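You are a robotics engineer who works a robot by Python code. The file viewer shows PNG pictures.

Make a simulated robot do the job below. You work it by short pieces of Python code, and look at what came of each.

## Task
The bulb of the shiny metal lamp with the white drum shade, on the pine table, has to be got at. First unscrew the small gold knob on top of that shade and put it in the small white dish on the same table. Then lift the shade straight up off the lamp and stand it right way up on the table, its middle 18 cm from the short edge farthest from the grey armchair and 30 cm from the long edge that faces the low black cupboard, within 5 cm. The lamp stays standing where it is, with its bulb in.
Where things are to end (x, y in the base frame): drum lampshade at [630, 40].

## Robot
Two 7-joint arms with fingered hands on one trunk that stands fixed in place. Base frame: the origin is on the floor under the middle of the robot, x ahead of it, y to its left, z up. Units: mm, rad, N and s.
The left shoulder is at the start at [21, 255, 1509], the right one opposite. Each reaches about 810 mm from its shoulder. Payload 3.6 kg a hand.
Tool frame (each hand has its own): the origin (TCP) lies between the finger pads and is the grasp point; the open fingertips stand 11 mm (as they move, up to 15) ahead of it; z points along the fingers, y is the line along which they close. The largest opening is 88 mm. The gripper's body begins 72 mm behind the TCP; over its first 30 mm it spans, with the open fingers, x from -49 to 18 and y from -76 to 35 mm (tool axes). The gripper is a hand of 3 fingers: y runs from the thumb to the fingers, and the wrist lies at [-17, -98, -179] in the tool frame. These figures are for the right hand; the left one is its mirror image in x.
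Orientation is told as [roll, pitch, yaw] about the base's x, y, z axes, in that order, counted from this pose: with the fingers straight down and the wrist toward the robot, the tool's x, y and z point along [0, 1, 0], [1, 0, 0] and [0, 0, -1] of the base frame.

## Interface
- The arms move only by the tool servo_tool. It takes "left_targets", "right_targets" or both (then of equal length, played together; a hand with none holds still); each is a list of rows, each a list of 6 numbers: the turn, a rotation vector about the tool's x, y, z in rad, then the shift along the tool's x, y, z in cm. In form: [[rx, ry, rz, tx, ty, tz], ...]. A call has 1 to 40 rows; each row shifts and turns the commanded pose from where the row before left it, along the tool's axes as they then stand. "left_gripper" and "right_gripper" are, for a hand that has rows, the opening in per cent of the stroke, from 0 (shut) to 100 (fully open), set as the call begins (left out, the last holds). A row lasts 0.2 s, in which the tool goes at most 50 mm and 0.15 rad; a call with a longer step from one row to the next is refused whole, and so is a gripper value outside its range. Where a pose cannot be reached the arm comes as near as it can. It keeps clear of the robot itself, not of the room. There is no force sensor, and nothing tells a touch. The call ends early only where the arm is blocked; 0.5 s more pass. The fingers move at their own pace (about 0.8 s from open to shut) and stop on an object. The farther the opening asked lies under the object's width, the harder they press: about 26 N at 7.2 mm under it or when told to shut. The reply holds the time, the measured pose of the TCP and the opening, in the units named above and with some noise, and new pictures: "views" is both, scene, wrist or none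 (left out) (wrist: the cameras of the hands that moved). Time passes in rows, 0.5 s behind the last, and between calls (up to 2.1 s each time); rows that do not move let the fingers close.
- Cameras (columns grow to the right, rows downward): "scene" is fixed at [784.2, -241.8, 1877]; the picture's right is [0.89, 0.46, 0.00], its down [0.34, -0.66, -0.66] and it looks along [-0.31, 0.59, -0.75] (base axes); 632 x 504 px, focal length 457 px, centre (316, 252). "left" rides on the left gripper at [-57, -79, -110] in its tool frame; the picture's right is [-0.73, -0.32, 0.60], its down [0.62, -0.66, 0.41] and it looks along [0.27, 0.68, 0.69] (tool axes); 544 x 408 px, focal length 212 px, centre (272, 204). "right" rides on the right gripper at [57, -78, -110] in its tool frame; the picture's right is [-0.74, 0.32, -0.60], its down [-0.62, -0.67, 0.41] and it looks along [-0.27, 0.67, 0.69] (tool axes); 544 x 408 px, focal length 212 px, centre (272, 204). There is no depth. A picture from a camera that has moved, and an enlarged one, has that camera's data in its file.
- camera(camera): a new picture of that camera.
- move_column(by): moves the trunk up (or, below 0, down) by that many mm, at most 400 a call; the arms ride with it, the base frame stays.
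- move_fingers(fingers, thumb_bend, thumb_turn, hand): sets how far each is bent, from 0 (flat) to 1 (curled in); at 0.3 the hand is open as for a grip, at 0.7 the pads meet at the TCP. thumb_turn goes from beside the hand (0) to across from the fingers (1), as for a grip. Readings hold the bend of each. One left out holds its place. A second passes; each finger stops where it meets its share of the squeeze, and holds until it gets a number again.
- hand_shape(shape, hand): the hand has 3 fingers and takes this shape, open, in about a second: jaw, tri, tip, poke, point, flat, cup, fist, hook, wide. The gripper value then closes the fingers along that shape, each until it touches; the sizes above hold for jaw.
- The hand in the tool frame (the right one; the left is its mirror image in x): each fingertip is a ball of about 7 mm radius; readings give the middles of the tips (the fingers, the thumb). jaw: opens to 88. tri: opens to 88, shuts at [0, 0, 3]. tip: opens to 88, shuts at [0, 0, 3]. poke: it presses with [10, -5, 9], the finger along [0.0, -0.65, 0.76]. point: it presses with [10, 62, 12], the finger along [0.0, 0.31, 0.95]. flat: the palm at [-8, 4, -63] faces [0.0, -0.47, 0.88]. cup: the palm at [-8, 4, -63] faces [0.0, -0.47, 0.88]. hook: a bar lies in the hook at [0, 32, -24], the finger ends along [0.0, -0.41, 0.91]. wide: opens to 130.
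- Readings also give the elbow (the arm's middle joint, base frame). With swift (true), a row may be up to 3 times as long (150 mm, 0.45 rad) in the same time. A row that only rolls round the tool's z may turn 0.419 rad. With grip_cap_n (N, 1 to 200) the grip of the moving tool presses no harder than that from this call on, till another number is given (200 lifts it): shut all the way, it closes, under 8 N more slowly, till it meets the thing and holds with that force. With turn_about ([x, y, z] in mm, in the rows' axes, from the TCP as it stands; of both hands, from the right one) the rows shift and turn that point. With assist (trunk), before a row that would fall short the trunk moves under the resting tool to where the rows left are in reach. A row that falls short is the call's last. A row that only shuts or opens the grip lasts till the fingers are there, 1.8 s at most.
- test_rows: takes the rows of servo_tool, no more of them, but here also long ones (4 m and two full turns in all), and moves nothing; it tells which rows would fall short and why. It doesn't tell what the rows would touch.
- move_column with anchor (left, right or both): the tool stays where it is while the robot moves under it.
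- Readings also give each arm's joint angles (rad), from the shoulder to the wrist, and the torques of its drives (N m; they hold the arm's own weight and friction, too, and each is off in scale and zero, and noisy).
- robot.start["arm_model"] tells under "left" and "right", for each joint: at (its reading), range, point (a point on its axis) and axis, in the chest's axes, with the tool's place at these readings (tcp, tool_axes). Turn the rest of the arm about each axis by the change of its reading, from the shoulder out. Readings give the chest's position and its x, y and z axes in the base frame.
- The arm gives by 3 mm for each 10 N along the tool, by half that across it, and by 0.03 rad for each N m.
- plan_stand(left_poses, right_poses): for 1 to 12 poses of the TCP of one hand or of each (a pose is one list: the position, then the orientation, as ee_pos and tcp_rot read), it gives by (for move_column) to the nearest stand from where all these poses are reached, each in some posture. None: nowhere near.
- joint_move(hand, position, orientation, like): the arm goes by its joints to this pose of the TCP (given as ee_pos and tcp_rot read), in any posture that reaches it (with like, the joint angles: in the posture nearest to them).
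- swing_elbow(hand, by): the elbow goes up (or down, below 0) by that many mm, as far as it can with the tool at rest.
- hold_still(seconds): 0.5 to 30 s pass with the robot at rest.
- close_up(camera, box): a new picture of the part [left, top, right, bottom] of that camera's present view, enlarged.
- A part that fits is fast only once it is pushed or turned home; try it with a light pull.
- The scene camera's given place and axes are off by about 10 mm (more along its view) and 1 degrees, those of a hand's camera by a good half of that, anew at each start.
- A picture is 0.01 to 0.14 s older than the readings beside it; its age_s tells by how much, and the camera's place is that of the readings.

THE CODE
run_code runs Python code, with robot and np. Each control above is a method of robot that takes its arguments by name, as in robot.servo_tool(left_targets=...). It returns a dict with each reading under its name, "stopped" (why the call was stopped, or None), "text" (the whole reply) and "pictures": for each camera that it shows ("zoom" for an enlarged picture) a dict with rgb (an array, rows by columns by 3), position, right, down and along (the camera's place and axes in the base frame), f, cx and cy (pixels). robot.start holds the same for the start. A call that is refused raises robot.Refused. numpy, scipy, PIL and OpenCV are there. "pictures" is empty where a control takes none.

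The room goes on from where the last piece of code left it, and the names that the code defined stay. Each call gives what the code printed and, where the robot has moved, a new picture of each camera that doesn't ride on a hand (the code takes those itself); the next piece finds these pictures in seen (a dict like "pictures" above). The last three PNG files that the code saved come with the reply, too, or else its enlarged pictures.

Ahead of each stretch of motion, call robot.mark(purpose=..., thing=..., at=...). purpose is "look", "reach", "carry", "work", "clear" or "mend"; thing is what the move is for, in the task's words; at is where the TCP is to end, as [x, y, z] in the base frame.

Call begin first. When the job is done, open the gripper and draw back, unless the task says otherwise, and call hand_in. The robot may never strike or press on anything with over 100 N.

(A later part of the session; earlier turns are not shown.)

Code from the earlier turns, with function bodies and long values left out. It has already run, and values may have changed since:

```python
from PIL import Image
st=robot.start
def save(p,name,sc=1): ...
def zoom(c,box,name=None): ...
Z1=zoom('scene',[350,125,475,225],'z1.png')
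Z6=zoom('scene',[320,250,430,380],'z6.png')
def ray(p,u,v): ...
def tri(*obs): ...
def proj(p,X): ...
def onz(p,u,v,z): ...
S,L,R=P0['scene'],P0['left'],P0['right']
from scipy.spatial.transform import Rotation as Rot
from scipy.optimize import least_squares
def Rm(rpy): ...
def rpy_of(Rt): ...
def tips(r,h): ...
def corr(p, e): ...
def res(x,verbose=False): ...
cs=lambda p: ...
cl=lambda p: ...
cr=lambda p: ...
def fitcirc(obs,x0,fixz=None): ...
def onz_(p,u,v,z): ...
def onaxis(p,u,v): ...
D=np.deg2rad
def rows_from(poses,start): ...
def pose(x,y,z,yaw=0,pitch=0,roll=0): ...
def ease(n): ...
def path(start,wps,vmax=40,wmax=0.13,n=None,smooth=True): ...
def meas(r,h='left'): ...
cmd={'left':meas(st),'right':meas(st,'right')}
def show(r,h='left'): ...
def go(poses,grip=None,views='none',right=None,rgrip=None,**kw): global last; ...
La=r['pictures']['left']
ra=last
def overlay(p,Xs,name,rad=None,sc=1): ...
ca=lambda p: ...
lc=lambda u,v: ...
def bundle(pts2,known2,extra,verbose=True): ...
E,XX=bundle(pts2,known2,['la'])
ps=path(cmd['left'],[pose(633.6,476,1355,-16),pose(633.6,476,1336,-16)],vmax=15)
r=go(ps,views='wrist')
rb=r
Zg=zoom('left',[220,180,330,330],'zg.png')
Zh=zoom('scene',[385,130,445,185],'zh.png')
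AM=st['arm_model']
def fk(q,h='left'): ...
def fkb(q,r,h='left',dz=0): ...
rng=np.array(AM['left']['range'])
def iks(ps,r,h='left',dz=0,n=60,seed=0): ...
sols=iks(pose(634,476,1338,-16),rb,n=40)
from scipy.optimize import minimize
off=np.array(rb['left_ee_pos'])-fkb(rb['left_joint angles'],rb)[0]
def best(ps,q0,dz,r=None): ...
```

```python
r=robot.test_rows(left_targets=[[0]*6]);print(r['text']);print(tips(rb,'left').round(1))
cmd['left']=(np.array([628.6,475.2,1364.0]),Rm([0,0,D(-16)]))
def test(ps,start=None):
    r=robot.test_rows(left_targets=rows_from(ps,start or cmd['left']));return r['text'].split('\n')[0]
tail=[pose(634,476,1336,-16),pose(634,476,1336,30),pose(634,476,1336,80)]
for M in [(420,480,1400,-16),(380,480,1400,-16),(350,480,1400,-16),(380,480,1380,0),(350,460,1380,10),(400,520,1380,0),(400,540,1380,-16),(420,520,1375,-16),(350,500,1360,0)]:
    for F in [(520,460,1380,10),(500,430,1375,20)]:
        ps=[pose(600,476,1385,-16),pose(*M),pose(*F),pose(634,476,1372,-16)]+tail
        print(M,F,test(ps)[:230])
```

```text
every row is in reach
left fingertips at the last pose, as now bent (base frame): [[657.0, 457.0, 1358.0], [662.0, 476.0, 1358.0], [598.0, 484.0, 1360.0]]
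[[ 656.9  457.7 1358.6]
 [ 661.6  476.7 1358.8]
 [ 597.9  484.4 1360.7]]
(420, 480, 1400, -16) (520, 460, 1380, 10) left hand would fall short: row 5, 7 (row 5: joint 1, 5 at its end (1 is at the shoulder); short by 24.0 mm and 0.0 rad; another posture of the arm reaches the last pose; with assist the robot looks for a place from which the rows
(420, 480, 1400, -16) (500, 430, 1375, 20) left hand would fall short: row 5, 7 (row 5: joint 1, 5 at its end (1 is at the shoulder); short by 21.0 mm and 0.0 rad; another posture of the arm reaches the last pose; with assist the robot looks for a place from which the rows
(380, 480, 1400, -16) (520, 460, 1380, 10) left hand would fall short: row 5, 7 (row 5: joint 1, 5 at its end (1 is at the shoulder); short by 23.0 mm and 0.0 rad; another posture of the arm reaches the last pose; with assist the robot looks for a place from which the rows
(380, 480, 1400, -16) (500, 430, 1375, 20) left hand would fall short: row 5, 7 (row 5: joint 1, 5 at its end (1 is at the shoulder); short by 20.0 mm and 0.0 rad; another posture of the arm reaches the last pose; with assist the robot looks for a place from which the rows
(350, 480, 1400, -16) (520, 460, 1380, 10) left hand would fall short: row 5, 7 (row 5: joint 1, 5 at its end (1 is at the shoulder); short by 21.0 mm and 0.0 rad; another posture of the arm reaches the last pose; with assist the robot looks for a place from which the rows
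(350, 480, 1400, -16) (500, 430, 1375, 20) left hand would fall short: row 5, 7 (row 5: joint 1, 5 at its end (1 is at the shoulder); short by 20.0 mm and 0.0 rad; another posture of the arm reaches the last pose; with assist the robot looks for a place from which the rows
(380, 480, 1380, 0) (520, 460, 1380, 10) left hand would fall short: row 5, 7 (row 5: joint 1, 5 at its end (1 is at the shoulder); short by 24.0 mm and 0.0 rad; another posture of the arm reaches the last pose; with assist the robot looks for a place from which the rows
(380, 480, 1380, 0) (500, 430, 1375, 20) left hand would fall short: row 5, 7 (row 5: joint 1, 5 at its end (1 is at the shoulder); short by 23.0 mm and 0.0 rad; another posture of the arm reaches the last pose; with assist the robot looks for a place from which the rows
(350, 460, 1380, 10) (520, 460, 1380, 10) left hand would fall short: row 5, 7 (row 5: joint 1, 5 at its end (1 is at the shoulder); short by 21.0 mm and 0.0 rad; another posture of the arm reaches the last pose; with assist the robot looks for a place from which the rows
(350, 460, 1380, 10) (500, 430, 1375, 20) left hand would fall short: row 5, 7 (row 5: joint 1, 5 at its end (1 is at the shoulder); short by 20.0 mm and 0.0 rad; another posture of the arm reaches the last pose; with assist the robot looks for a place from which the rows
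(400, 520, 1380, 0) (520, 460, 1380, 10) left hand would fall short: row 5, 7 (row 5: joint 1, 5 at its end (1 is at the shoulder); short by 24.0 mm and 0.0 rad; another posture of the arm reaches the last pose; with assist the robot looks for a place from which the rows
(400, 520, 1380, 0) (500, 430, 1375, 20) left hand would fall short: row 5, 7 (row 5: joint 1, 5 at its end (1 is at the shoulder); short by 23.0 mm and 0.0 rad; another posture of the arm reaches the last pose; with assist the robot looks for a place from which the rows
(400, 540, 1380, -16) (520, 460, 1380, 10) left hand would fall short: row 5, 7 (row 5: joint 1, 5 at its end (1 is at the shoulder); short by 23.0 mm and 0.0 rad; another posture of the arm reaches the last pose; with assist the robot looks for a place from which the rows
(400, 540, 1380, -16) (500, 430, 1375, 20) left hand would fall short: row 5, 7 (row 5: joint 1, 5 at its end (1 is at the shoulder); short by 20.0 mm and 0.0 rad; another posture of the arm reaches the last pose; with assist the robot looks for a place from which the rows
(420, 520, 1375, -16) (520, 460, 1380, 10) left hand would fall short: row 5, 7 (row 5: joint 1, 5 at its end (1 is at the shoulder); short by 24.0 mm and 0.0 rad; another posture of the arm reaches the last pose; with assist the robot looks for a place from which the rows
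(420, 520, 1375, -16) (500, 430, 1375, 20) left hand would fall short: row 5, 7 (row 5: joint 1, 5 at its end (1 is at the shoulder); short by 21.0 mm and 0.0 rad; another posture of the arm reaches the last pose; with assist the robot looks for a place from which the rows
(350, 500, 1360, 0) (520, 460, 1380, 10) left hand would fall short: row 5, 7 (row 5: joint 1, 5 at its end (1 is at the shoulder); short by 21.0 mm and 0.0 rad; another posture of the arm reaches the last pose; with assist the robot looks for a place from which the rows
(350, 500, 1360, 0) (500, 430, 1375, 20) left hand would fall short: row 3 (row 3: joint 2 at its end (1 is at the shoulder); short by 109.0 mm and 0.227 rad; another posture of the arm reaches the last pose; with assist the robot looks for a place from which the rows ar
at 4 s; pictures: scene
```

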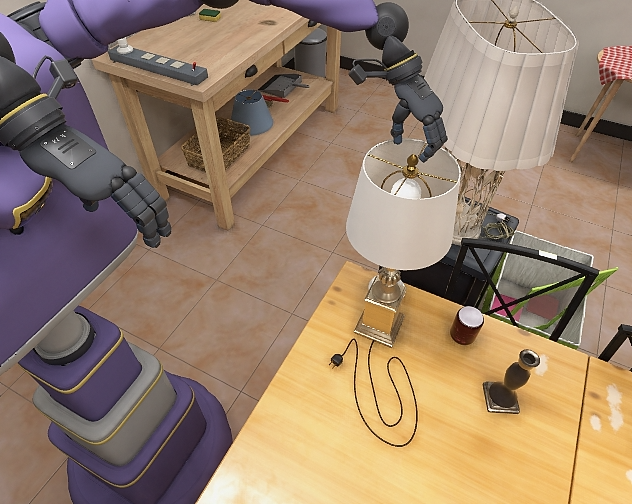

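```python
def ik_near(ps,q0,dz=0,r=None,w=1e-3):
    r=r or rb
    def f(q):
        p,Rt,P=fkb(q,r,'left',dz);return np.r_[(p+off-ps[0])/100,Rot.from_matrix(Rt.T@ps[1]).as_rotvec(),w*(q-q0)]
    s=least_squares(f,np.clip(q0,rng[:,0]+1e-4,rng[:,1]-1e-4),bounds=(rng[:,0],rng[:,1]));return s.x,np.abs(s.fun[:6]).max()
def dev(qa,qb):
    T=np.linspace(0,1,25);P=np.array([fkb(qa+(qb-qa)*t,rb)[0]+off for t in T]);a,b=P[0],P[-1]
    d=(b-a)/max(np.linalg.norm(b-a),1e-6);s=np.clip((P-a)@d,0,np.linalg.norm(b-a));return np.linalg.norm(P-a-s[:,None]*d,axis=1).max().round(),(P[:,2].min()-min(a[2],b[2])).round(),P[::4].round()
qP,e=ik_near(pose(620,476,1415,-16),np.array([1.35,0.64,-0.5,0.66,1.02,-1.28,-0.53]));print(qP.round(2),e)
for M in [(520,476,1420,-16),(450,476,1420,-16),(400,476,1420,-16),(360,476,1420,-16),(400,540,1420,-16)]:
    q=np.array(rb['left_joint angles'])
    for p in path(cmd['left'],[pose(*M)],vmax=15): q,e=ik_near(p,q)
    print(M,q.round(2),round(e,4),fkb(q,rb)[2][3].round(),dev(q,qP))
```

```text
[ 1.36  0.7  -0.51  0.79  1.02 -1.45 -0.43] 2.4277357032180426e-07
(520, 476, 1420, -16) [-0.52  2.29  0.11  1.43  2.62 -0.63 -0.52] 0.0 [ 150.  486. 1680.] (np.float64(237.0), np.float64(-83.0), array([[ 520.,  476., 1420.],
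       [ 473.,  600., 1461.],
       [ 431.,  674., 1436.],
       [ 431.,  690., 1378.],
       [ 481.,  650., 1336.],
       [ 555.,  571., 1344.],
       [ 620.,  476., 1415.]]))
(450, 476, 1420, -16) [-0.18  2.26 -0.17  1.72  2.56 -0.55 -0.48] 0.0 [  85.  497. 1700.] (np.float64(165.0), np.float64(-51.0), array([[ 450.,  476., 1420.],
       [ 443.,  561., 1446.],
       [ 440.,  620., 1432.],
       [ 462.,  640., 1397.],
       [ 509.,  616., 1368.],
       [ 570.,  557., 1371.],
       [ 620.,  476., 1415.]]))
(400, 476, 1420, -16) [ 0.05  2.28 -0.38  1.89  2.55 -0.52 -0.5 ] 0.0 [  39.  497. 1710.] (np.float64(137.0), np.float64(-29.0), array([[ 400.,  476., 1420.],
       [ 417.,  539., 1440.],
       [ 437.,  589., 1434.],
       [ 471.,  612., 1412.],
       [ 520.,  599., 1391.],
       [ 575.,  551., 1388.],
       [ 620.,  476., 1415.]]))
(360, 476, 1420, -16) [ 0.22  2.32 -0.54  2.01  2.55 -0.51 -0.54] 0.0 [   2.  493. 1715.] (np.float64(121.0), np.float64(-14.0), array([[ 360.,  476., 1420.],
       [ 393.,  527., 1437.],
       [ 429.,  572., 1437.],
       [ 472.,  596., 1423.],
       [ 524.,  589., 1407.],
       [ 578.,  548., 1401.],
       [ 620.,  476., 1415.]]))
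(400, 540, 1420, -16) [ 0.09  2.15 -0.41  1.69  2.52 -0.69 -0.63] 0.0 [  33.  522. 1675.] (np.float64(106.0), np.float64(-47.0), array([[ 400.,  540., 1420.],
       [ 409.,  588., 1420.],
       [ 430.,  618., 1403.],
       [ 468.,  622., 1381.],
       [ 519.,  597., 1368.],
       [ 575.,  546., 1378.],
       [ 620.,  476., 1415.]]))
at 4 s; pictures: none, as the robot has not moved
```

```python
cmd['left']=meas(rb)
robot.mark(purpose='mend',thing='arm posture for the small gold knob',at=[628,476,1420])
ps=path(cmd['left'],[pose(590,478,1395,-16),pose(420,485,1425,-16)],vmax=45)
t=test(ps);print(t)
if t.startswith('every'):
    r=go(ps)
    qM=np.array(r['left_joint angles'])
    qP,e=ik_near(pose(628,476,1420,-16),np.array([1.36,0.7,-0.51,0.79,1.02,-1.45,-0.43]));print(qP.round(2),dev(qM,qP))
```

```text
every row is in reach
t 6.8 stop None pos [420.2, 485.9, 1424.7] rpy [  0.2  -0.2 -15.8] w 47.9 tips [[-9.2, 32.0, 4.2], [10.4, 31.3, 4.1], [-0.2, -33.3, 2.5]]
  q [0.094, 1.977, -0.159, 1.801, 2.056, -0.784, -0.175] tau [3.63, 13.77, 6.06, -2.9, 0.3, 0.35, 0.24] elbow [36.9, 542.3, 1636.0] chest [4.7, 2.2, 1513.5]
[ 1.42  0.66 -0.53  0.7   1.   -1.44 -0.47] (np.float64(138.0), np.float64(-41.0), array([[ 421.,  486., 1423.],
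       [ 439.,  558., 1433.],
       [ 459.,  605., 1420.],
       [ 494.,  618., 1396.],
       [ 540.,  595., 1380.],
       [ 590.,  544., 1386.],
       [ 628.,  476., 1420.]]))
at 7 s; pictures: scene
```

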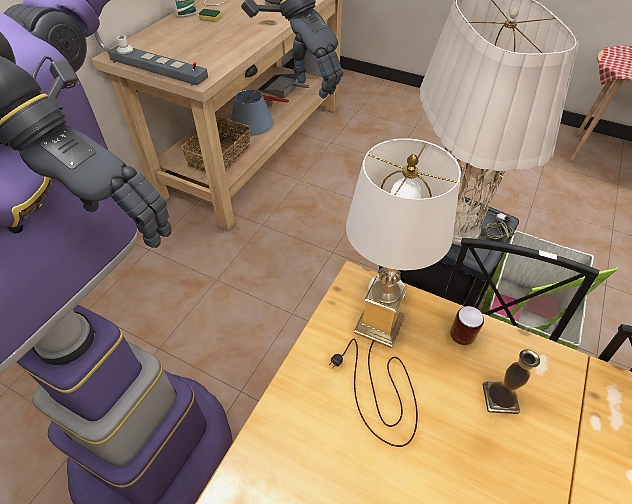

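```python
robot.mark(purpose='reach',thing='small gold knob',at=[634,476,1334])
r=robot.joint_move(hand='left',position=[628,476,1418],orientation=[0,0,float(D(-16))],like=[float(x) for x in qP]);last=r
show(r);print(r['text'])
print(robot.test_rows(left_targets=[[0]*6])['text']);print(tips(r,'left').round(1))
cmd['left']=pose(628,476,1418,-16)
ps=path(cmd['left'],[pose(633.6,476,1375,-16),pose(633.6,476,1336,-16)],vmax=25)
print(test(ps+[pose(633.6,476,1336,y) for y in range(-10,86,6)]))
```

```text
t 11.1 stop None pos [628.2, 475.9, 1417.9] rpy [ -0.1  -0.3 -15.8] w 47.9 tips [[-9.2, 32.0, 4.2], [10.4, 31.3, 4.1], [-0.2, -33.3, 2.5]]
  q [1.426, 0.665, -0.532, 0.702, 1.005, -1.438, -0.464] tau [12.64, 2.93, 2.44, 3.44, 0.4, 0.33, 0.2] elbow [277.2, 437.6, 1492.7] chest [4.9, 1.4, 1507.2]
time_s: 11.1
left_ee_pos: [628.2, 475.9, 1417.9]
left_tcp_rot: [-0.001, -0.005, -0.276]
left_gripper_width: 47.9
left_shape: jaw
left_bend: [0.48, 0.49, 1.0]
left_fingertips: [[-9.2, 32.0, 4.2], [10.4, 31.3, 4.1], [-0.2, -33.3, 2.5]]
left_joint angles: [1.426, 0.665, -0.532, 0.702, 1.005, -1.438, -0.464]
left_joint torques: [12.64, 2.93, 2.44, 3.44, 0.4, 0.33, 0.2]
left_elbow: [277.2, 437.6, 1492.7]
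right_ee_pos: [414.4, 12.8, 1482.4]
right_tcp_rot: [-0.001, 0.002, 0.0]
right_gripper_width: 87.8
right_shape: jaw
right_bend: [0.3, 0.3, 0.97]
right_fingertips: [[9.8, 51.0, 3.1], [-9.9, 50.8, 2.9], [0.5, -50.1, 0.5]]
right_joint angles: [1.791, 0.183, -1.283, 1.827, -1.944, 1.859, -1.613]
right_joint torques: [12.44, 0.6, 8.06, -0.45, -0.64, -0.09, 0.1]
right_elbow: [324.7, -284.5, 1583.0]
trunk travel left (down, up): [-655.0, 103.0]
chest position: [4.9, 1.4, 1507.2]
chest axes: [[1.0, 0.0, -0.0055], [0.0, 1.0, -0.0012], [0.0055, 0.0012, 1.0]]
every row is in reach
left fingertips at the last pose, as now bent (base frame): [[656.0, 458.0, 1414.0], [662.0, 477.0, 1414.0], [596.0, 485.0, 1416.0]]
[[ 656.5  458.3 1413.9]
 [ 661.2  477.4 1413.9]
 [ 596.1  484.8 1415.2]]
every row is in reach
at 11 s; pictures: scene
```

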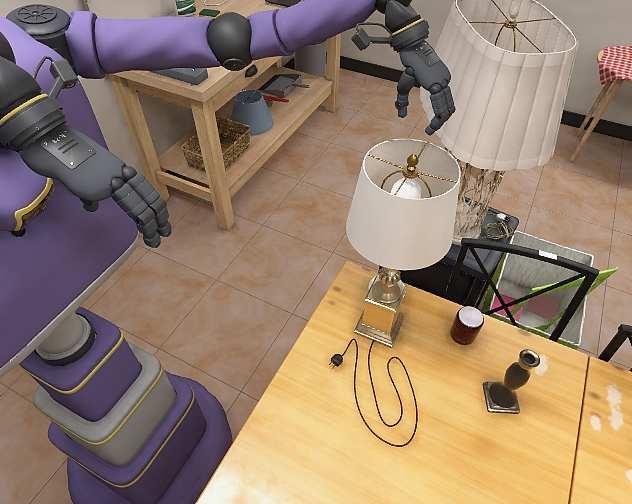

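```python
ps=path(cmd['left'],[pose(633.6,476,1375,-16),pose(633.6,476,1335,-16)],vmax=25)
r=go(ps);rc=r
print([l for l in r['text'].split('\n') if 'reach' in l or 'allow' in l])
Zg=zoom('left',[220,180,330,330],'zg.png')
Zh=zoom('scene',[385,135,445,190],'zh.png')
overlay(corr(Zg,E['l']),tips(rc,'left'),'zg.png',7,2)
overlay(cs(Zh),tips(rc,'left'),'zh.png',7,2)
```

```text
t 12.6 stop None pos [634.2, 476.0, 1333.8] rpy [ -0.2  -0.3 -15.8] w 47.9 tips [[-9.2, 32.0, 4.2], [10.4, 31.3, 4.1], [-0.2, -33.3, 2.5]]
  q [1.244, 0.667, -0.496, 0.73, 1.025, -1.3, -0.496] tau [13.2, 4.93, 2.73, 3.33, 0.4, 0.27, 0.16] elbow [268.6, 437.5, 1448.0] chest [4.9, 1.4, 1507.3]
["left joints allow a turn about the tool's z of: [0.175, -1.745]"]
zg.png (408, 544, 3) {'position': array([ 542.5,  443.5, 1444.8]), 'right': array([-0.507 , -0.6215, -0.5972]), 'down': array([-0.4679,  0.7804, -0.4149]), 'along': array([ 0.7239,  0.069 , -0.6865]), 'f': 577.8, 'cx': 263.8, 'cy': 65.3, 'age_s': 0.052}
zh.png (504, 632, 3) {'position': array([ 784.2, -241.8, 1877. ]), 'right': array([0.8881, 0.4597, 0.    ]), 'down': array([ 0.3434, -0.6634, -0.6648]), 'along': array([-0.3056,  0.5904, -0.747 ]), 'f': 4185.2, 'cx': -591.2, 'cy': 1072.1, 'age_s': 0.067}
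at 13 s; pictures: scene, zg.png, zh.png
```

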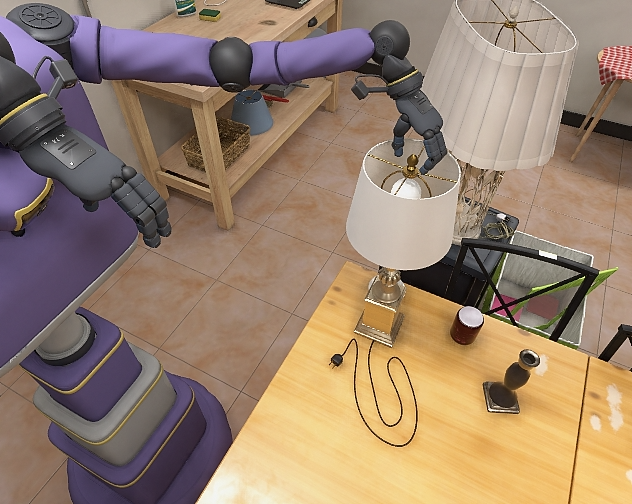

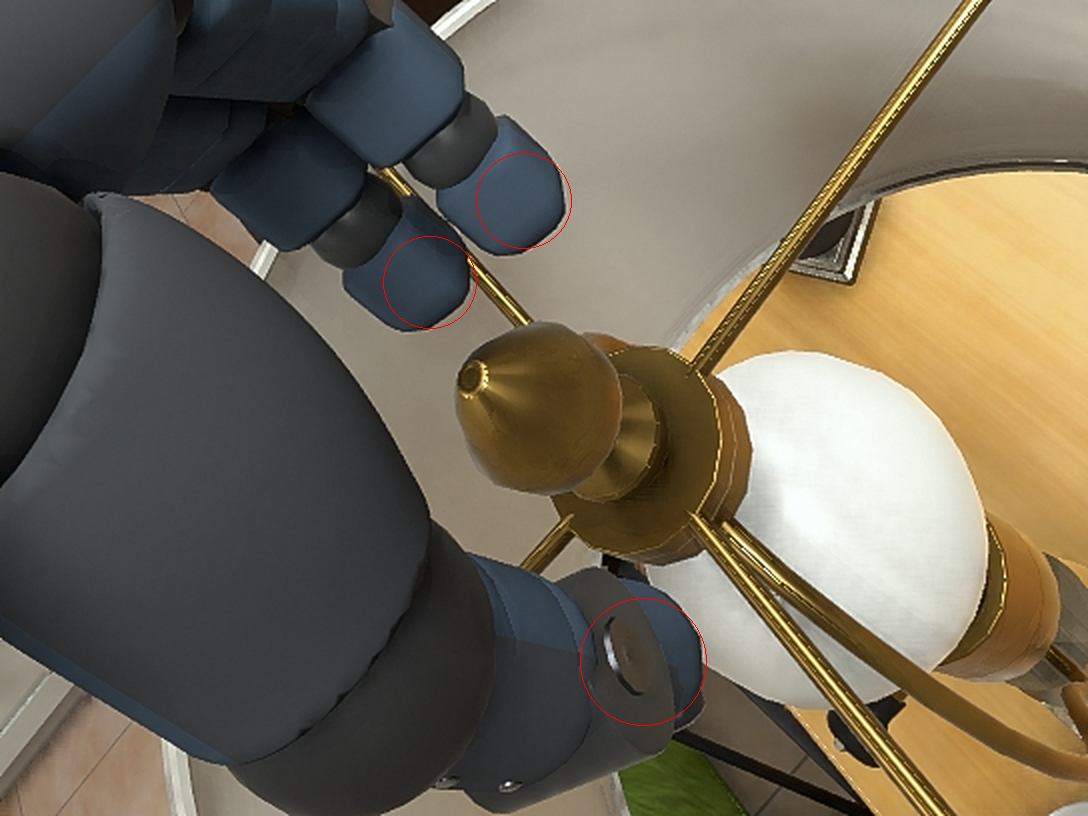

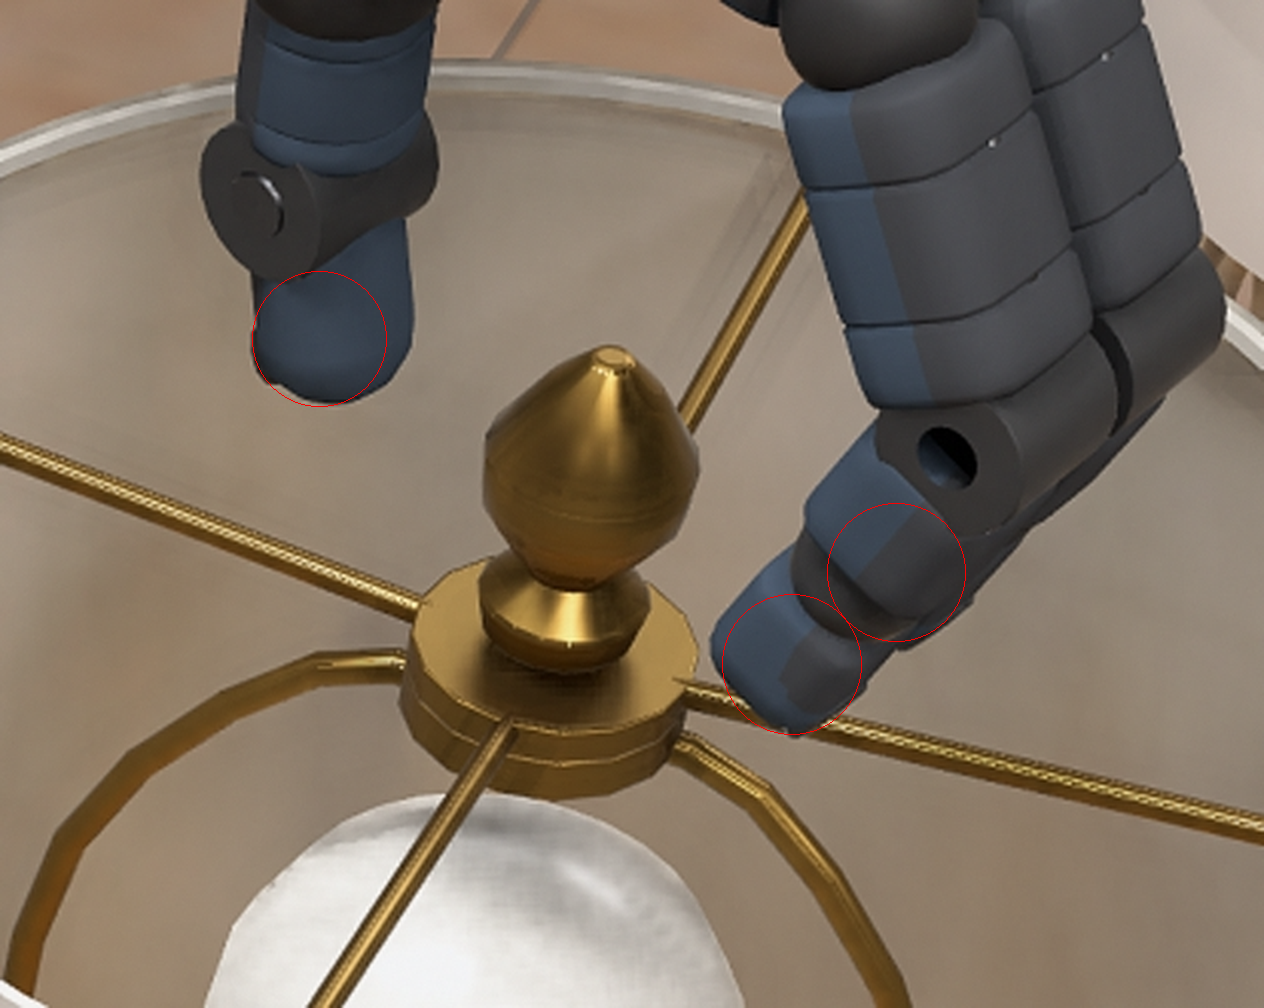

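```python
Rl0=Rm(st['left_tcp_rot'])
mount_pos=np.array([-57,-79,-110.])
Cm=np.array([[-0.73,-0.32,0.60],[0.62,-0.66,0.41],[0.27,0.68,0.69]]).T
Cs=[]
for pp,rr in [(L,st),(La,ra),(Zg,rc)]:
    Rt=Rm(rr['left_tcp_rot']);Cs.append(Rt.T@np.array([pp['right'],pp['down'],pp['along']]).T);print(Rt.T@(pp['position']-rr['left_ee_pos']))
Cm=Rot.from_matrix(Cs).mean().as_matrix();print(Cm.T.round(4))
def handcam(p,ps):
    q=dict(p);C=ps[1]@Cm;q['right'],q['down'],q['along']=C.T;q['position']=ps[0]+ps[1]@mount_pos
    return corr(q,E['l'])
pc=meas(rc)
X,e=tri((handcam(Zg,pc),473/2,376/2),(cs(Zh),613/2,360/2));print(X,e,pc[1].T@(X-pc[0]))
print([ (proj(handcam(Zg,pc),t)*2).round() for t in tips(rc,'left')])
X,e=tri((handcam(Zg,pc),540/2,408/2),(cs(Zh),591/2,470/2));print('bulge',X,e,pc[1].T@(X-pc[0]))
```

```text
[ -57.2         -79.82934176 -109.66100581]
[ -56.50547269  -79.82199364 -112.14379558]
[ -56.59300681  -78.81690595 -111.22619708]
[[-0.7344 -0.3192  0.599 ]
 [ 0.6241 -0.6642  0.4114]
 [ 0.2666  0.676   0.687 ]]
[ 634.5  475.2 1345.7] [0.6, 0.6] [ -0.72365857   0.56614675 -11.89520055]
[array([519., 200.]), array([425., 282.]), array([636., 663.])]
bulge [ 634.5  475.5 1331.8] [0.6, 0.6] [-0.39331573  0.41489529  2.00328845]
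at 13 s; pictures: none, as the robot has not moved
```

```python
robot.mark(purpose='work',thing='small gold knob: unscrew',at=[634,476,1334])
r=go([cmd['left']],grip=0);rd=r
Zg=zoom('left',[220,180,330,330],'zg.png')
Zh=zoom('scene',[385,135,445,190],'zh.png')
```

```text
t 14.5 stop None pos [635.1, 476.7, 1333.9] rpy [ -0.2  -0.2 -15.8] w 11.5 tips [[-9.6, 11.6, 4.0], [10.1, 12.0, 4.4], [0.2, -15.7, 2.1]]
  q [1.246, 0.665, -0.496, 0.726, 1.023, -1.3, -0.496] tau [12.67, 5.72, 2.96, 3.58, 0.19, 0.21, 0.14] elbow [268.8, 440.4, 1450.5] chest [5.2, 1.8, 1508.1]
zg.png (408, 544, 3) {'position': array([ 542.9,  442.8, 1444.4]), 'right': array([-0.504 , -0.6221, -0.5991]), 'down': array([-0.4692,  0.7796, -0.4147]), 'along': array([ 0.7251,  0.0721, -0.6849]), 'f': 577.8, 'cx': 263.8, 'cy': 65.3, 'age_s': 0.023}
zh.png (504, 632, 3) {'position': array([ 784.2, -241.8, 1877. ]), 'right': array([0.8881, 0.4597, 0.    ]), 'down': array([ 0.3434, -0.6634, -0.6648]), 'along': array([-0.3056,  0.5904, -0.747 ]), 'f': 4185.2, 'cx': -591.2, 'cy': 1072.1, 'age_s': 0.038}
at 14 s; pictures: scene, zg.png, zh.png
```

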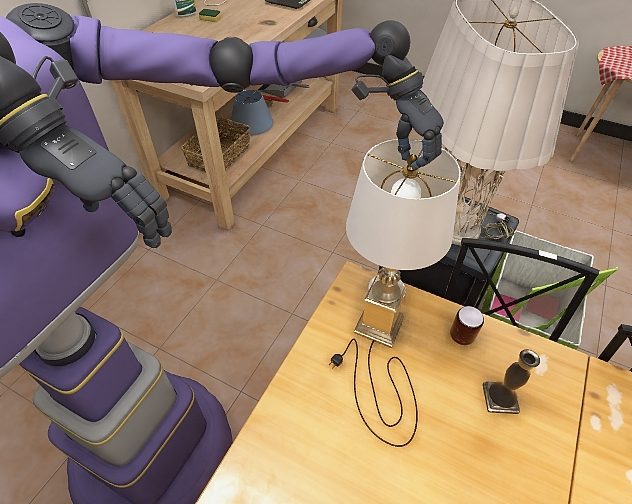

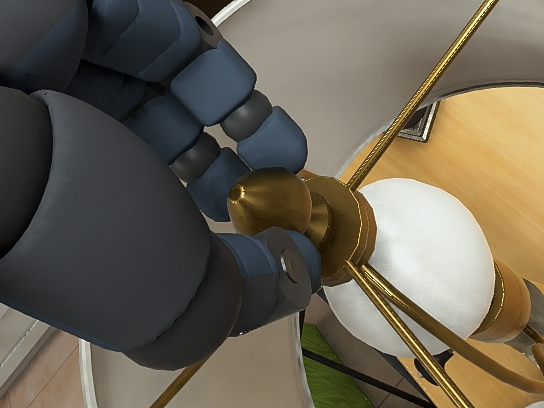

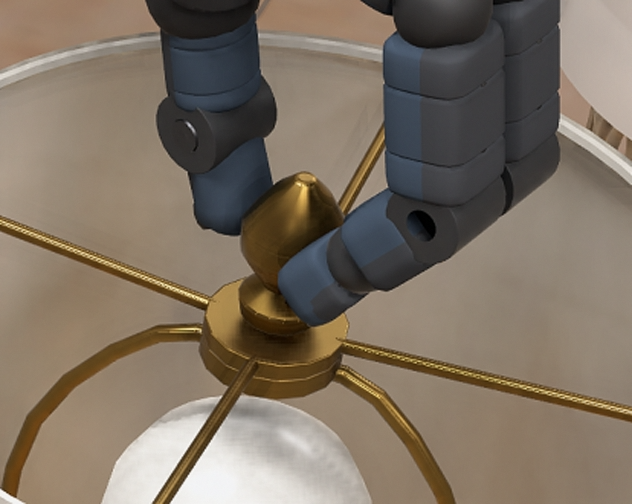

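```python
KC=np.array([633.6,476.]);zc=1335.
def turn(y0,y1,z0,z1,w=0.14):
    return path(pose(*KC,z0,y0),[pose(*KC,z1,y1)],wmax=w)
r=go(turn(-16,8,zc,zc,0.12))
def look3():
    a=robot.close_up(camera='left',box=[220,180,330,330])['pictures']['zoom']
    b=robot.close_up(camera='scene',box=[385,135,445,190])['pictures']['zoom']
    c=robot.close_up(camera='scene',box=[320,250,430,380])['pictures']['zoom']
    return a,b,c
a,b,c=look3();save(a,'a.png');save(b,'b.png');save(c,'c.png')
```

```text
t 16.0 stop None pos [633.9, 475.5, 1335.1] rpy [-0.1  0.2  7.8] w 9.3 tips [[-9.6, 11.6, 4.0], [10.1, 12.0, 4.4], [1.6, -16.1, 2.6]]
  q [1.145, 0.707, -0.531, 0.993, 0.78, -1.306, 0.099] tau [12.55, 6.42, 3.96, 3.32, 0.16, 0.21, 0.2] elbow [257.9, 446.1, 1426.1] chest [5.2, 2.0, 1508.1]
at 16 s; pictures: scene, a.png, b.png, c.png
```

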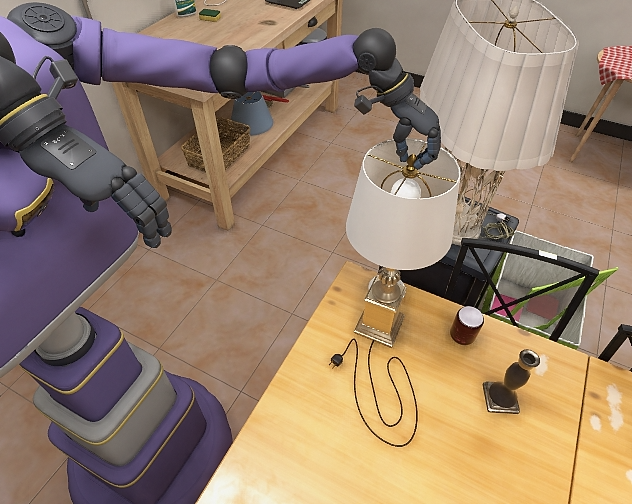

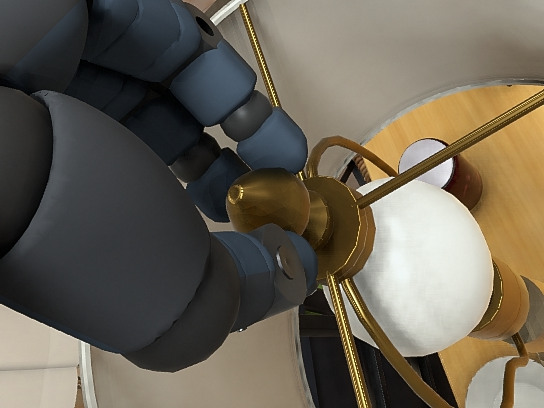

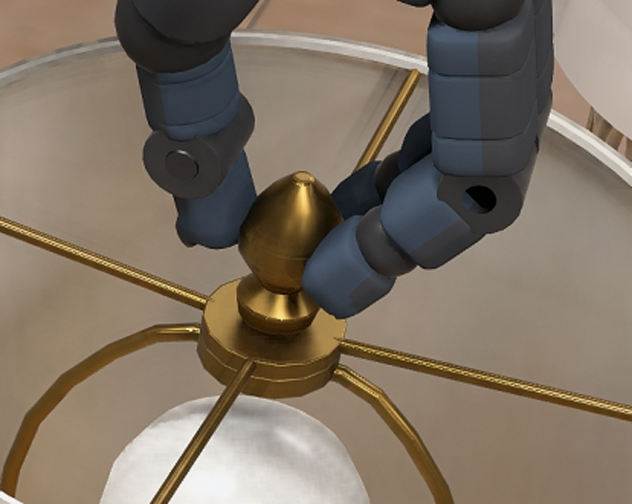

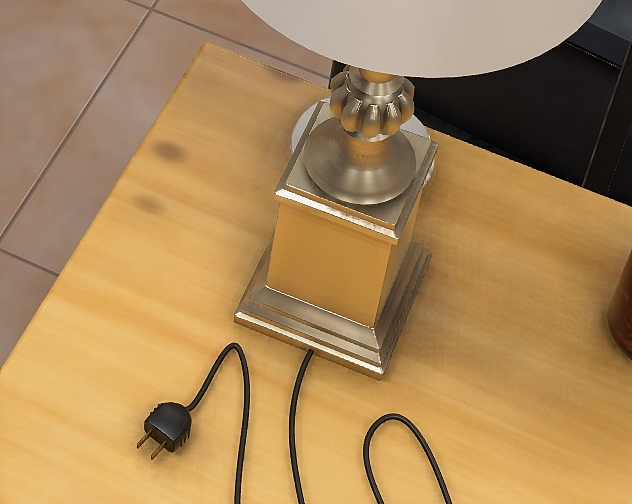

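```python
r=go(turn(8,80,zc,zc+1.5))
print([l for l in r['text'].split('\n') if 'reach' in l or 'allow' in l])
a,b,c=look3();save(a,'a.png',2);save(b,'b.png',2)
```

```text
t 19.4 stop None pos [634.8, 474.7, 1334.8] rpy [ 0.1  0.  79.8] w 8.0 tips [[-9.6, 10.6, 4.4], [10.0, 10.7, 4.2], [0.2, -16.0, 1.8]]
  q [1.353, 0.415, -0.679, 0.628, 0.14, -1.676, 1.288] tau [18.44, 4.09, 2.37, 5.02, -1.15, 0.4, 0.3] elbow [312.5, 363.1, 1466.7] chest [6.7, 1.2, 1506.8]
["left joints allow a turn about the tool's z of: [1.745, 0.0]"]
at 19 s; pictures: scene, a.png, b.png
```

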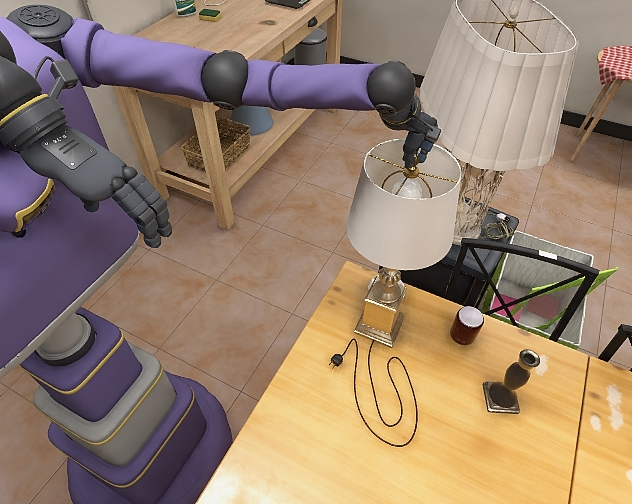

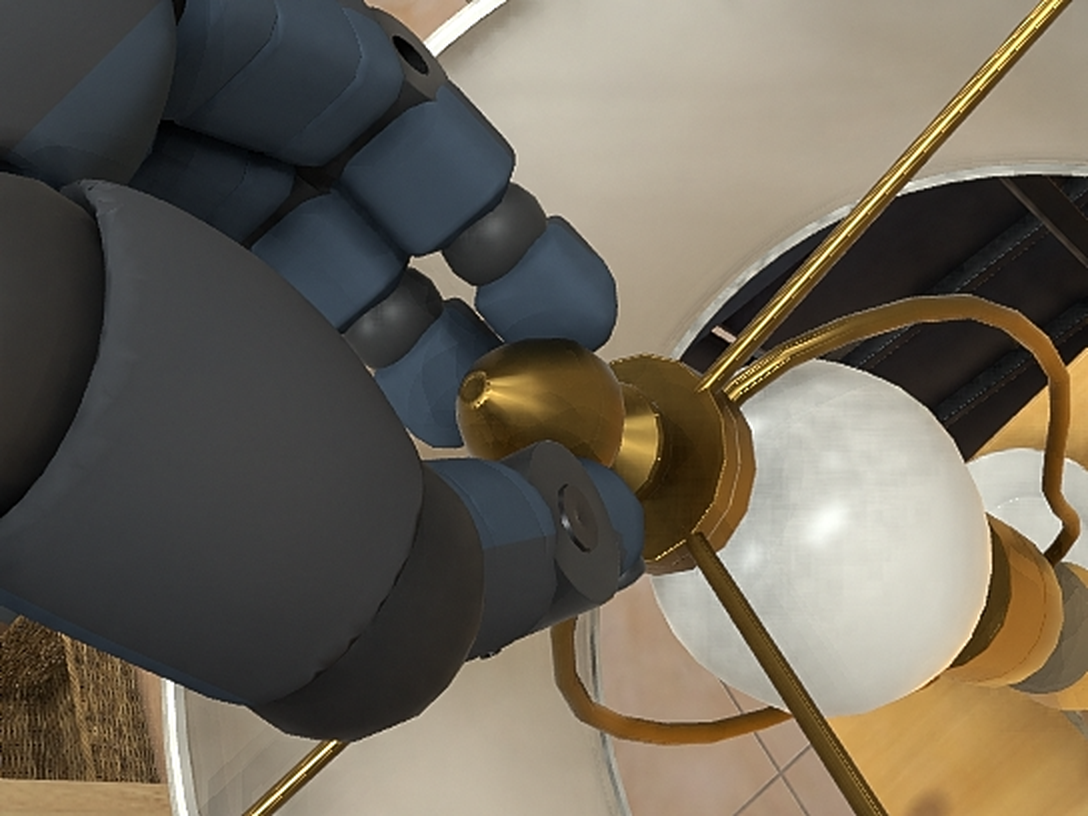

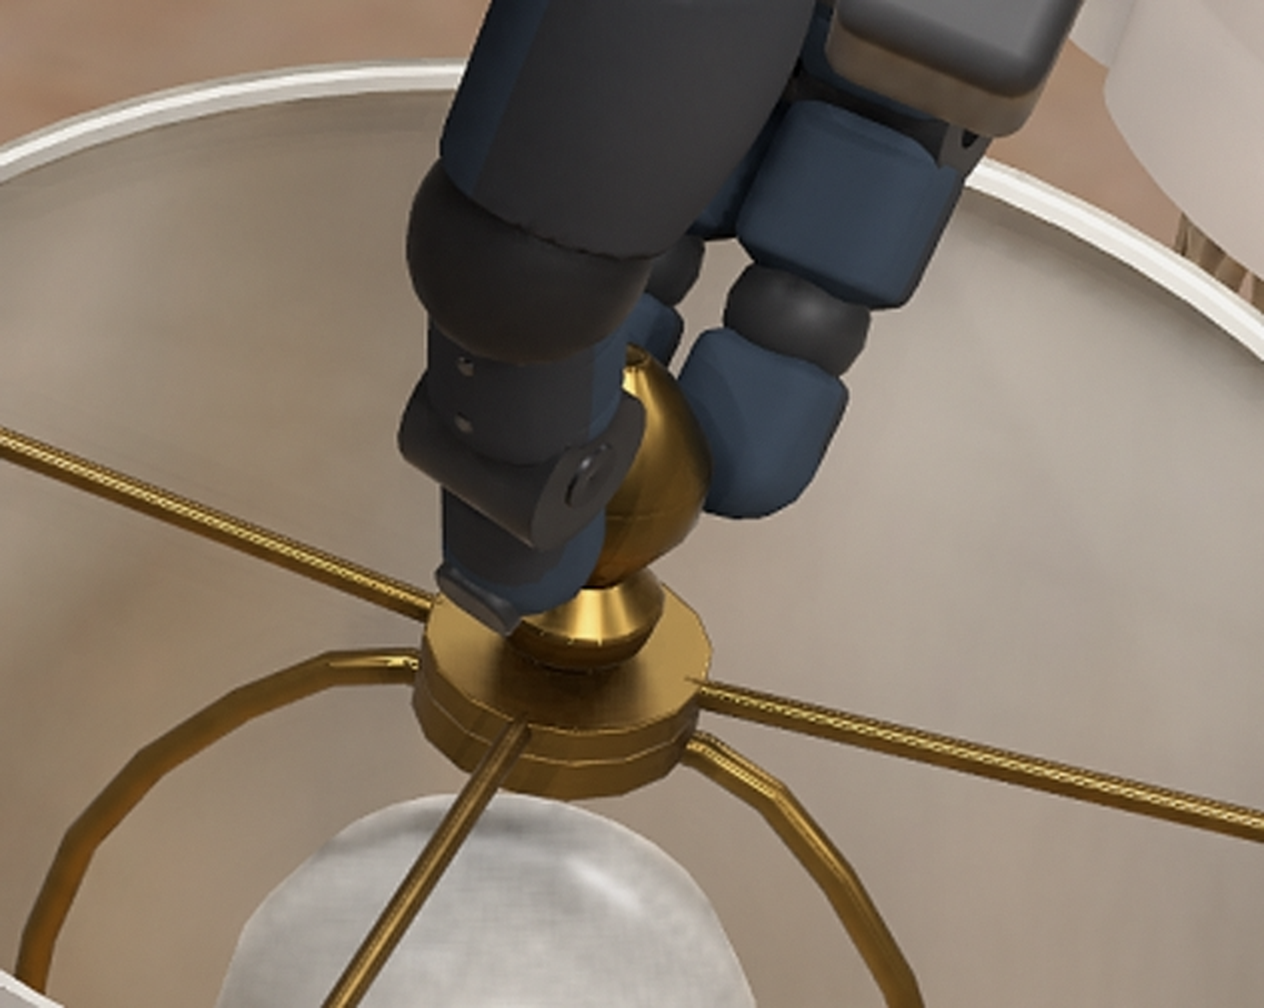

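```python
def back(y1=-16,z=None,grip=36):
    z=z or zc
    return go([cmd['left']]+path(cmd['left'],[pose(*KC,z,y1)],wmax=0.145),grip=grip)
r=back()
a,b,c=look3();save(a,'a.png',2);save(b,'b.png',2)
```

```text
t 24.3 stop None pos [634.2, 475.2, 1336.7] rpy [ -0.2   0.1 -16.3] w 32.2 tips [[-10.1, 22.4, 3.4], [10.0, 23.5, 3.0], [-0.1, -24.1, 1.7]]
  q [1.255, 0.663, -0.497, 0.714, 1.025, -1.307, -0.504] tau [12.98, 3.85, 2.68, 2.98, 0.43, 0.35, 0.15] elbow [271.0, 436.7, 1453.5] chest [5.4, 1.9, 1507.5]
at 24 s; pictures: scene, a.png, b.png
```

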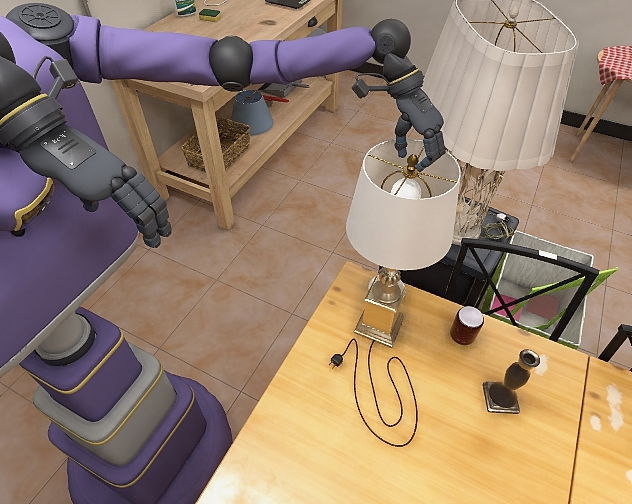

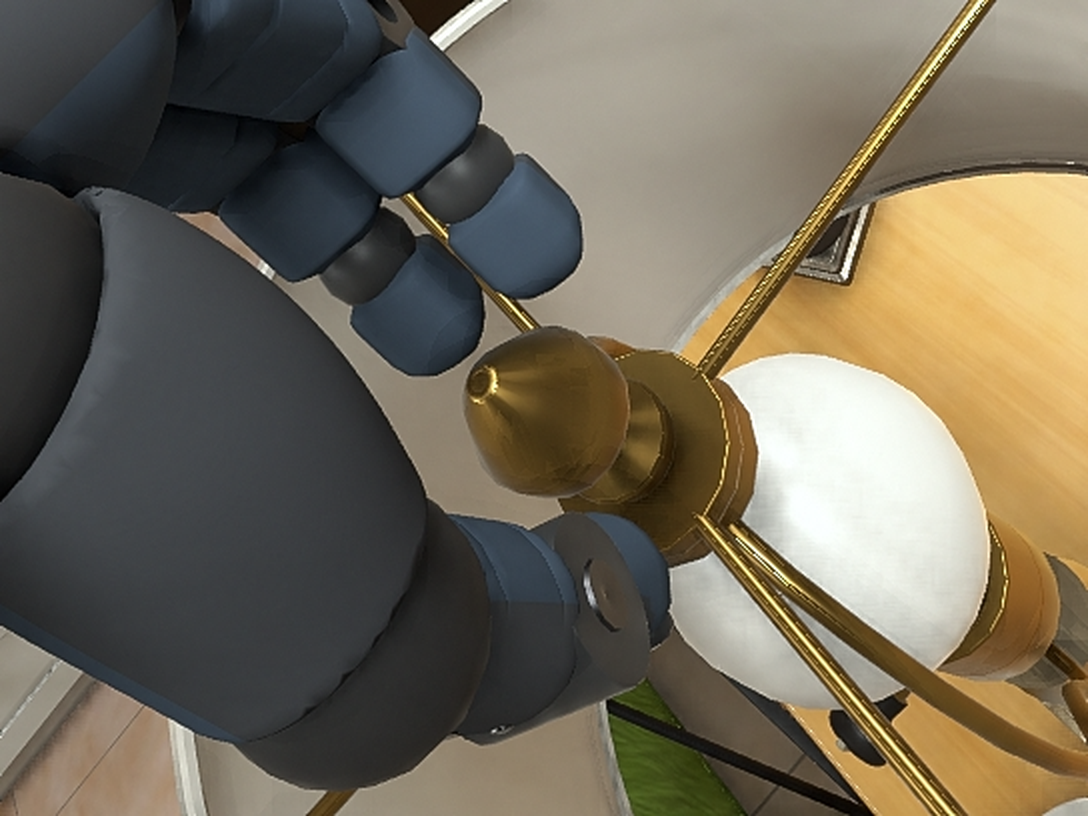

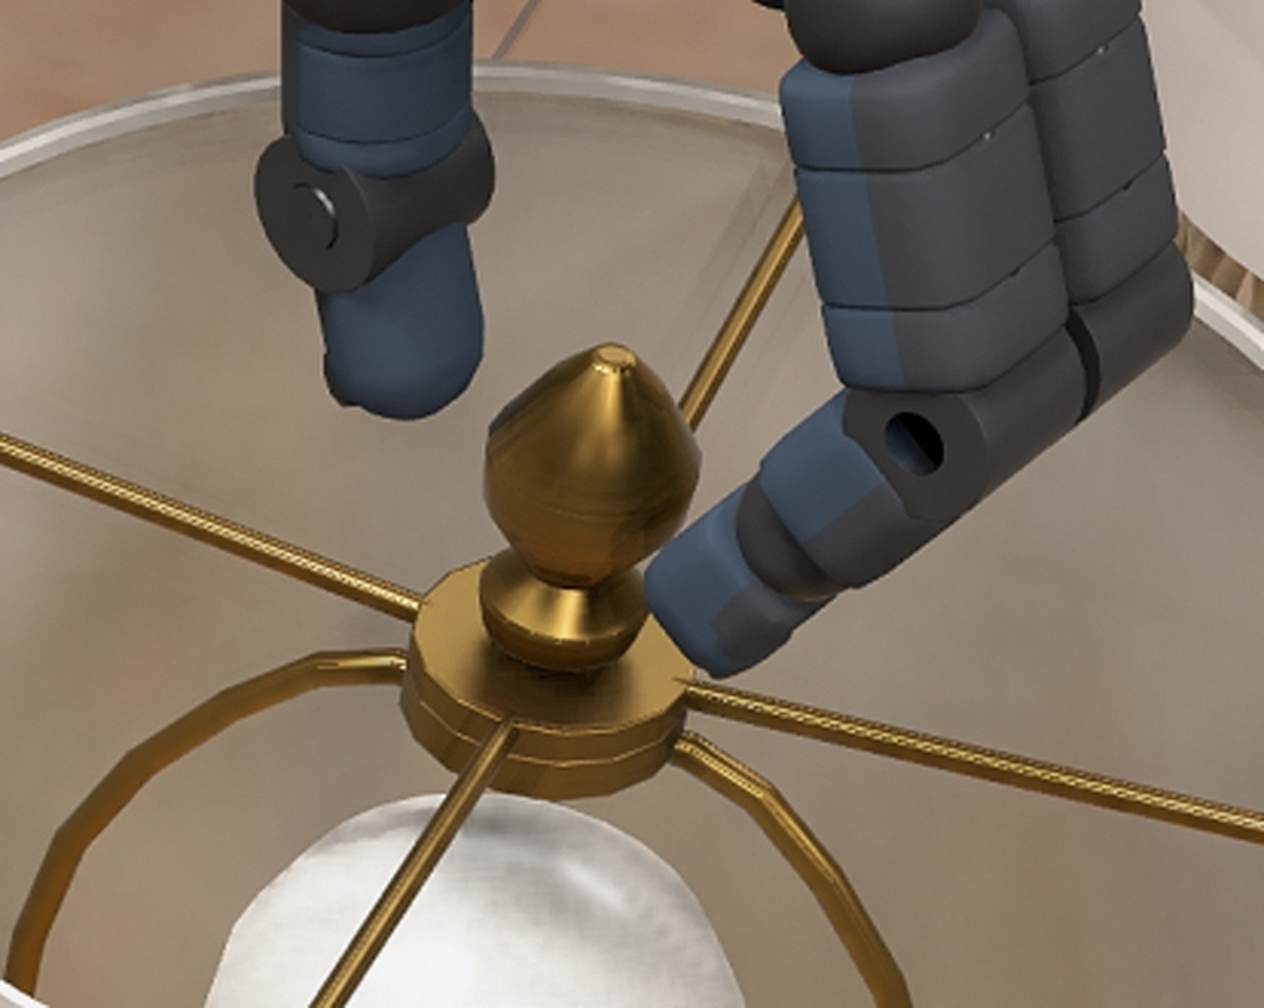

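```python
import cv2
nst=1
def stroke():
    global nst,zc
    robot.mark(purpose='work',thing='small gold knob: unscrew',at=[634,476,float(zc)])
    ps=[cmd['left']]+path(cmd['left'],[pose(KC[0]-0.9,KC[1]-0.4,zc+2.0,80)],wmax=0.145)
    r=go(ps,grip=0);nst+=1
    return r
def back(y1=-16,grip=36):
    global zc
    zc+=0.35
    p0=pose(*KC,zc,80)
    return go([p0]+path(p0,[pose(*KC,zc,y1)],wmax=0.2),grip=grip)
def kz(name='b.png'):
    b=robot.close_up(camera='scene',box=[395,148,431,180])['pictures']['zoom'];save(b,name);return b
r=stroke();b2=kz()
```

```text
t 28.4 stop None pos [634.5, 477.3, 1336.2] rpy [ 0.2  0.3 79.8] w 11.3 tips [[-10.5, 12.0, 3.8], [10.0, 11.7, 3.0], [0.0, -14.6, 1.7]]
  q [1.346, 0.424, -0.679, 0.653, 0.147, -1.691, 1.29] tau [17.13, 4.43, 2.31, 4.3, -1.05, 0.06, 0.19] elbow [310.8, 367.2, 1464.5] chest [7.7, 1.0, 1506.0]
at 28 s; pictures: scene, b.png
```

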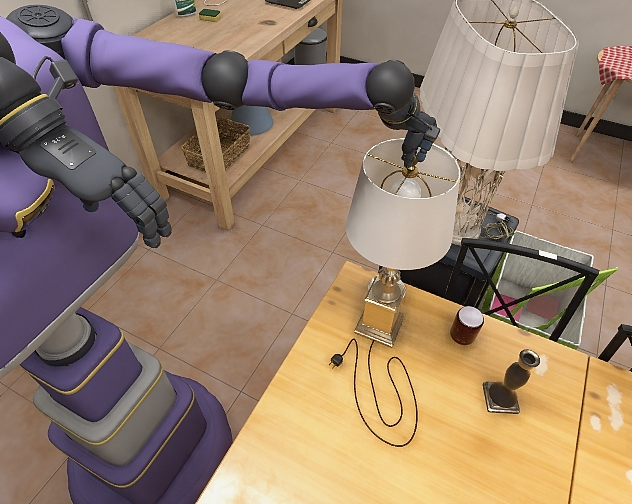

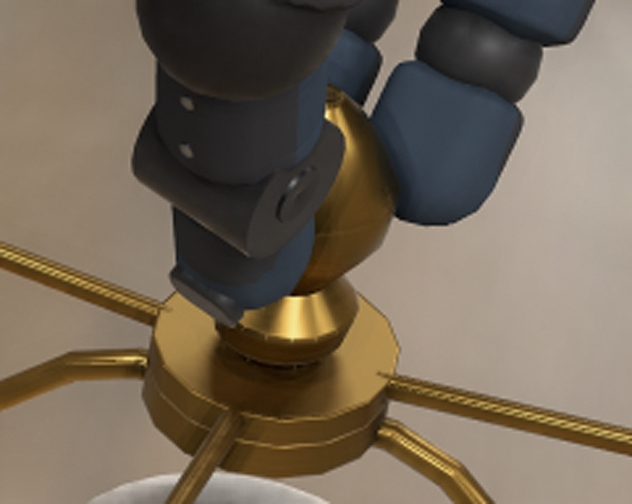

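```python
Z1b=zoom('scene',[350,125,475,225])
Image.fromarray((0.5*Z1['rgb']+0.5*Z1b['rgb']).astype('uint8')).resize((1264,1008)).save('cmp.png')
c=zoom('scene',[320,250,430,380])
Image.fromarray((0.5*Z6['rgb']+0.5*c['rgb']).astype('uint8')).resize((1264,1008)).save('cmp2.png')
```

```text
None (504, 632, 3) {'position': array([ 784.2, -241.8, 1877. ]), 'right': array([0.8881, 0.4597, 0.    ]), 'down': array([ 0.3434, -0.6634, -0.6648]), 'along': array([-0.3056,  0.5904, -0.747 ]), 'f': 2301.8, 'cx': -170.4, 'cy': 640.1, 'age_s': 0.083}
None (504, 632, 3) {'position': array([ 784.2, -241.8, 1877. ]), 'right': array([0.8881, 0.4597, 0.    ]), 'down': array([ 0.3434, -0.6634, -0.6648]), 'along': array([-0.3056,  0.5904, -0.747 ]), 'f': 1770.6, 'cx': 87.3, 'cy': 7.8, 'age_s': 0.083}
at 28 s; pictures: cmp.png, cmp2.png
```

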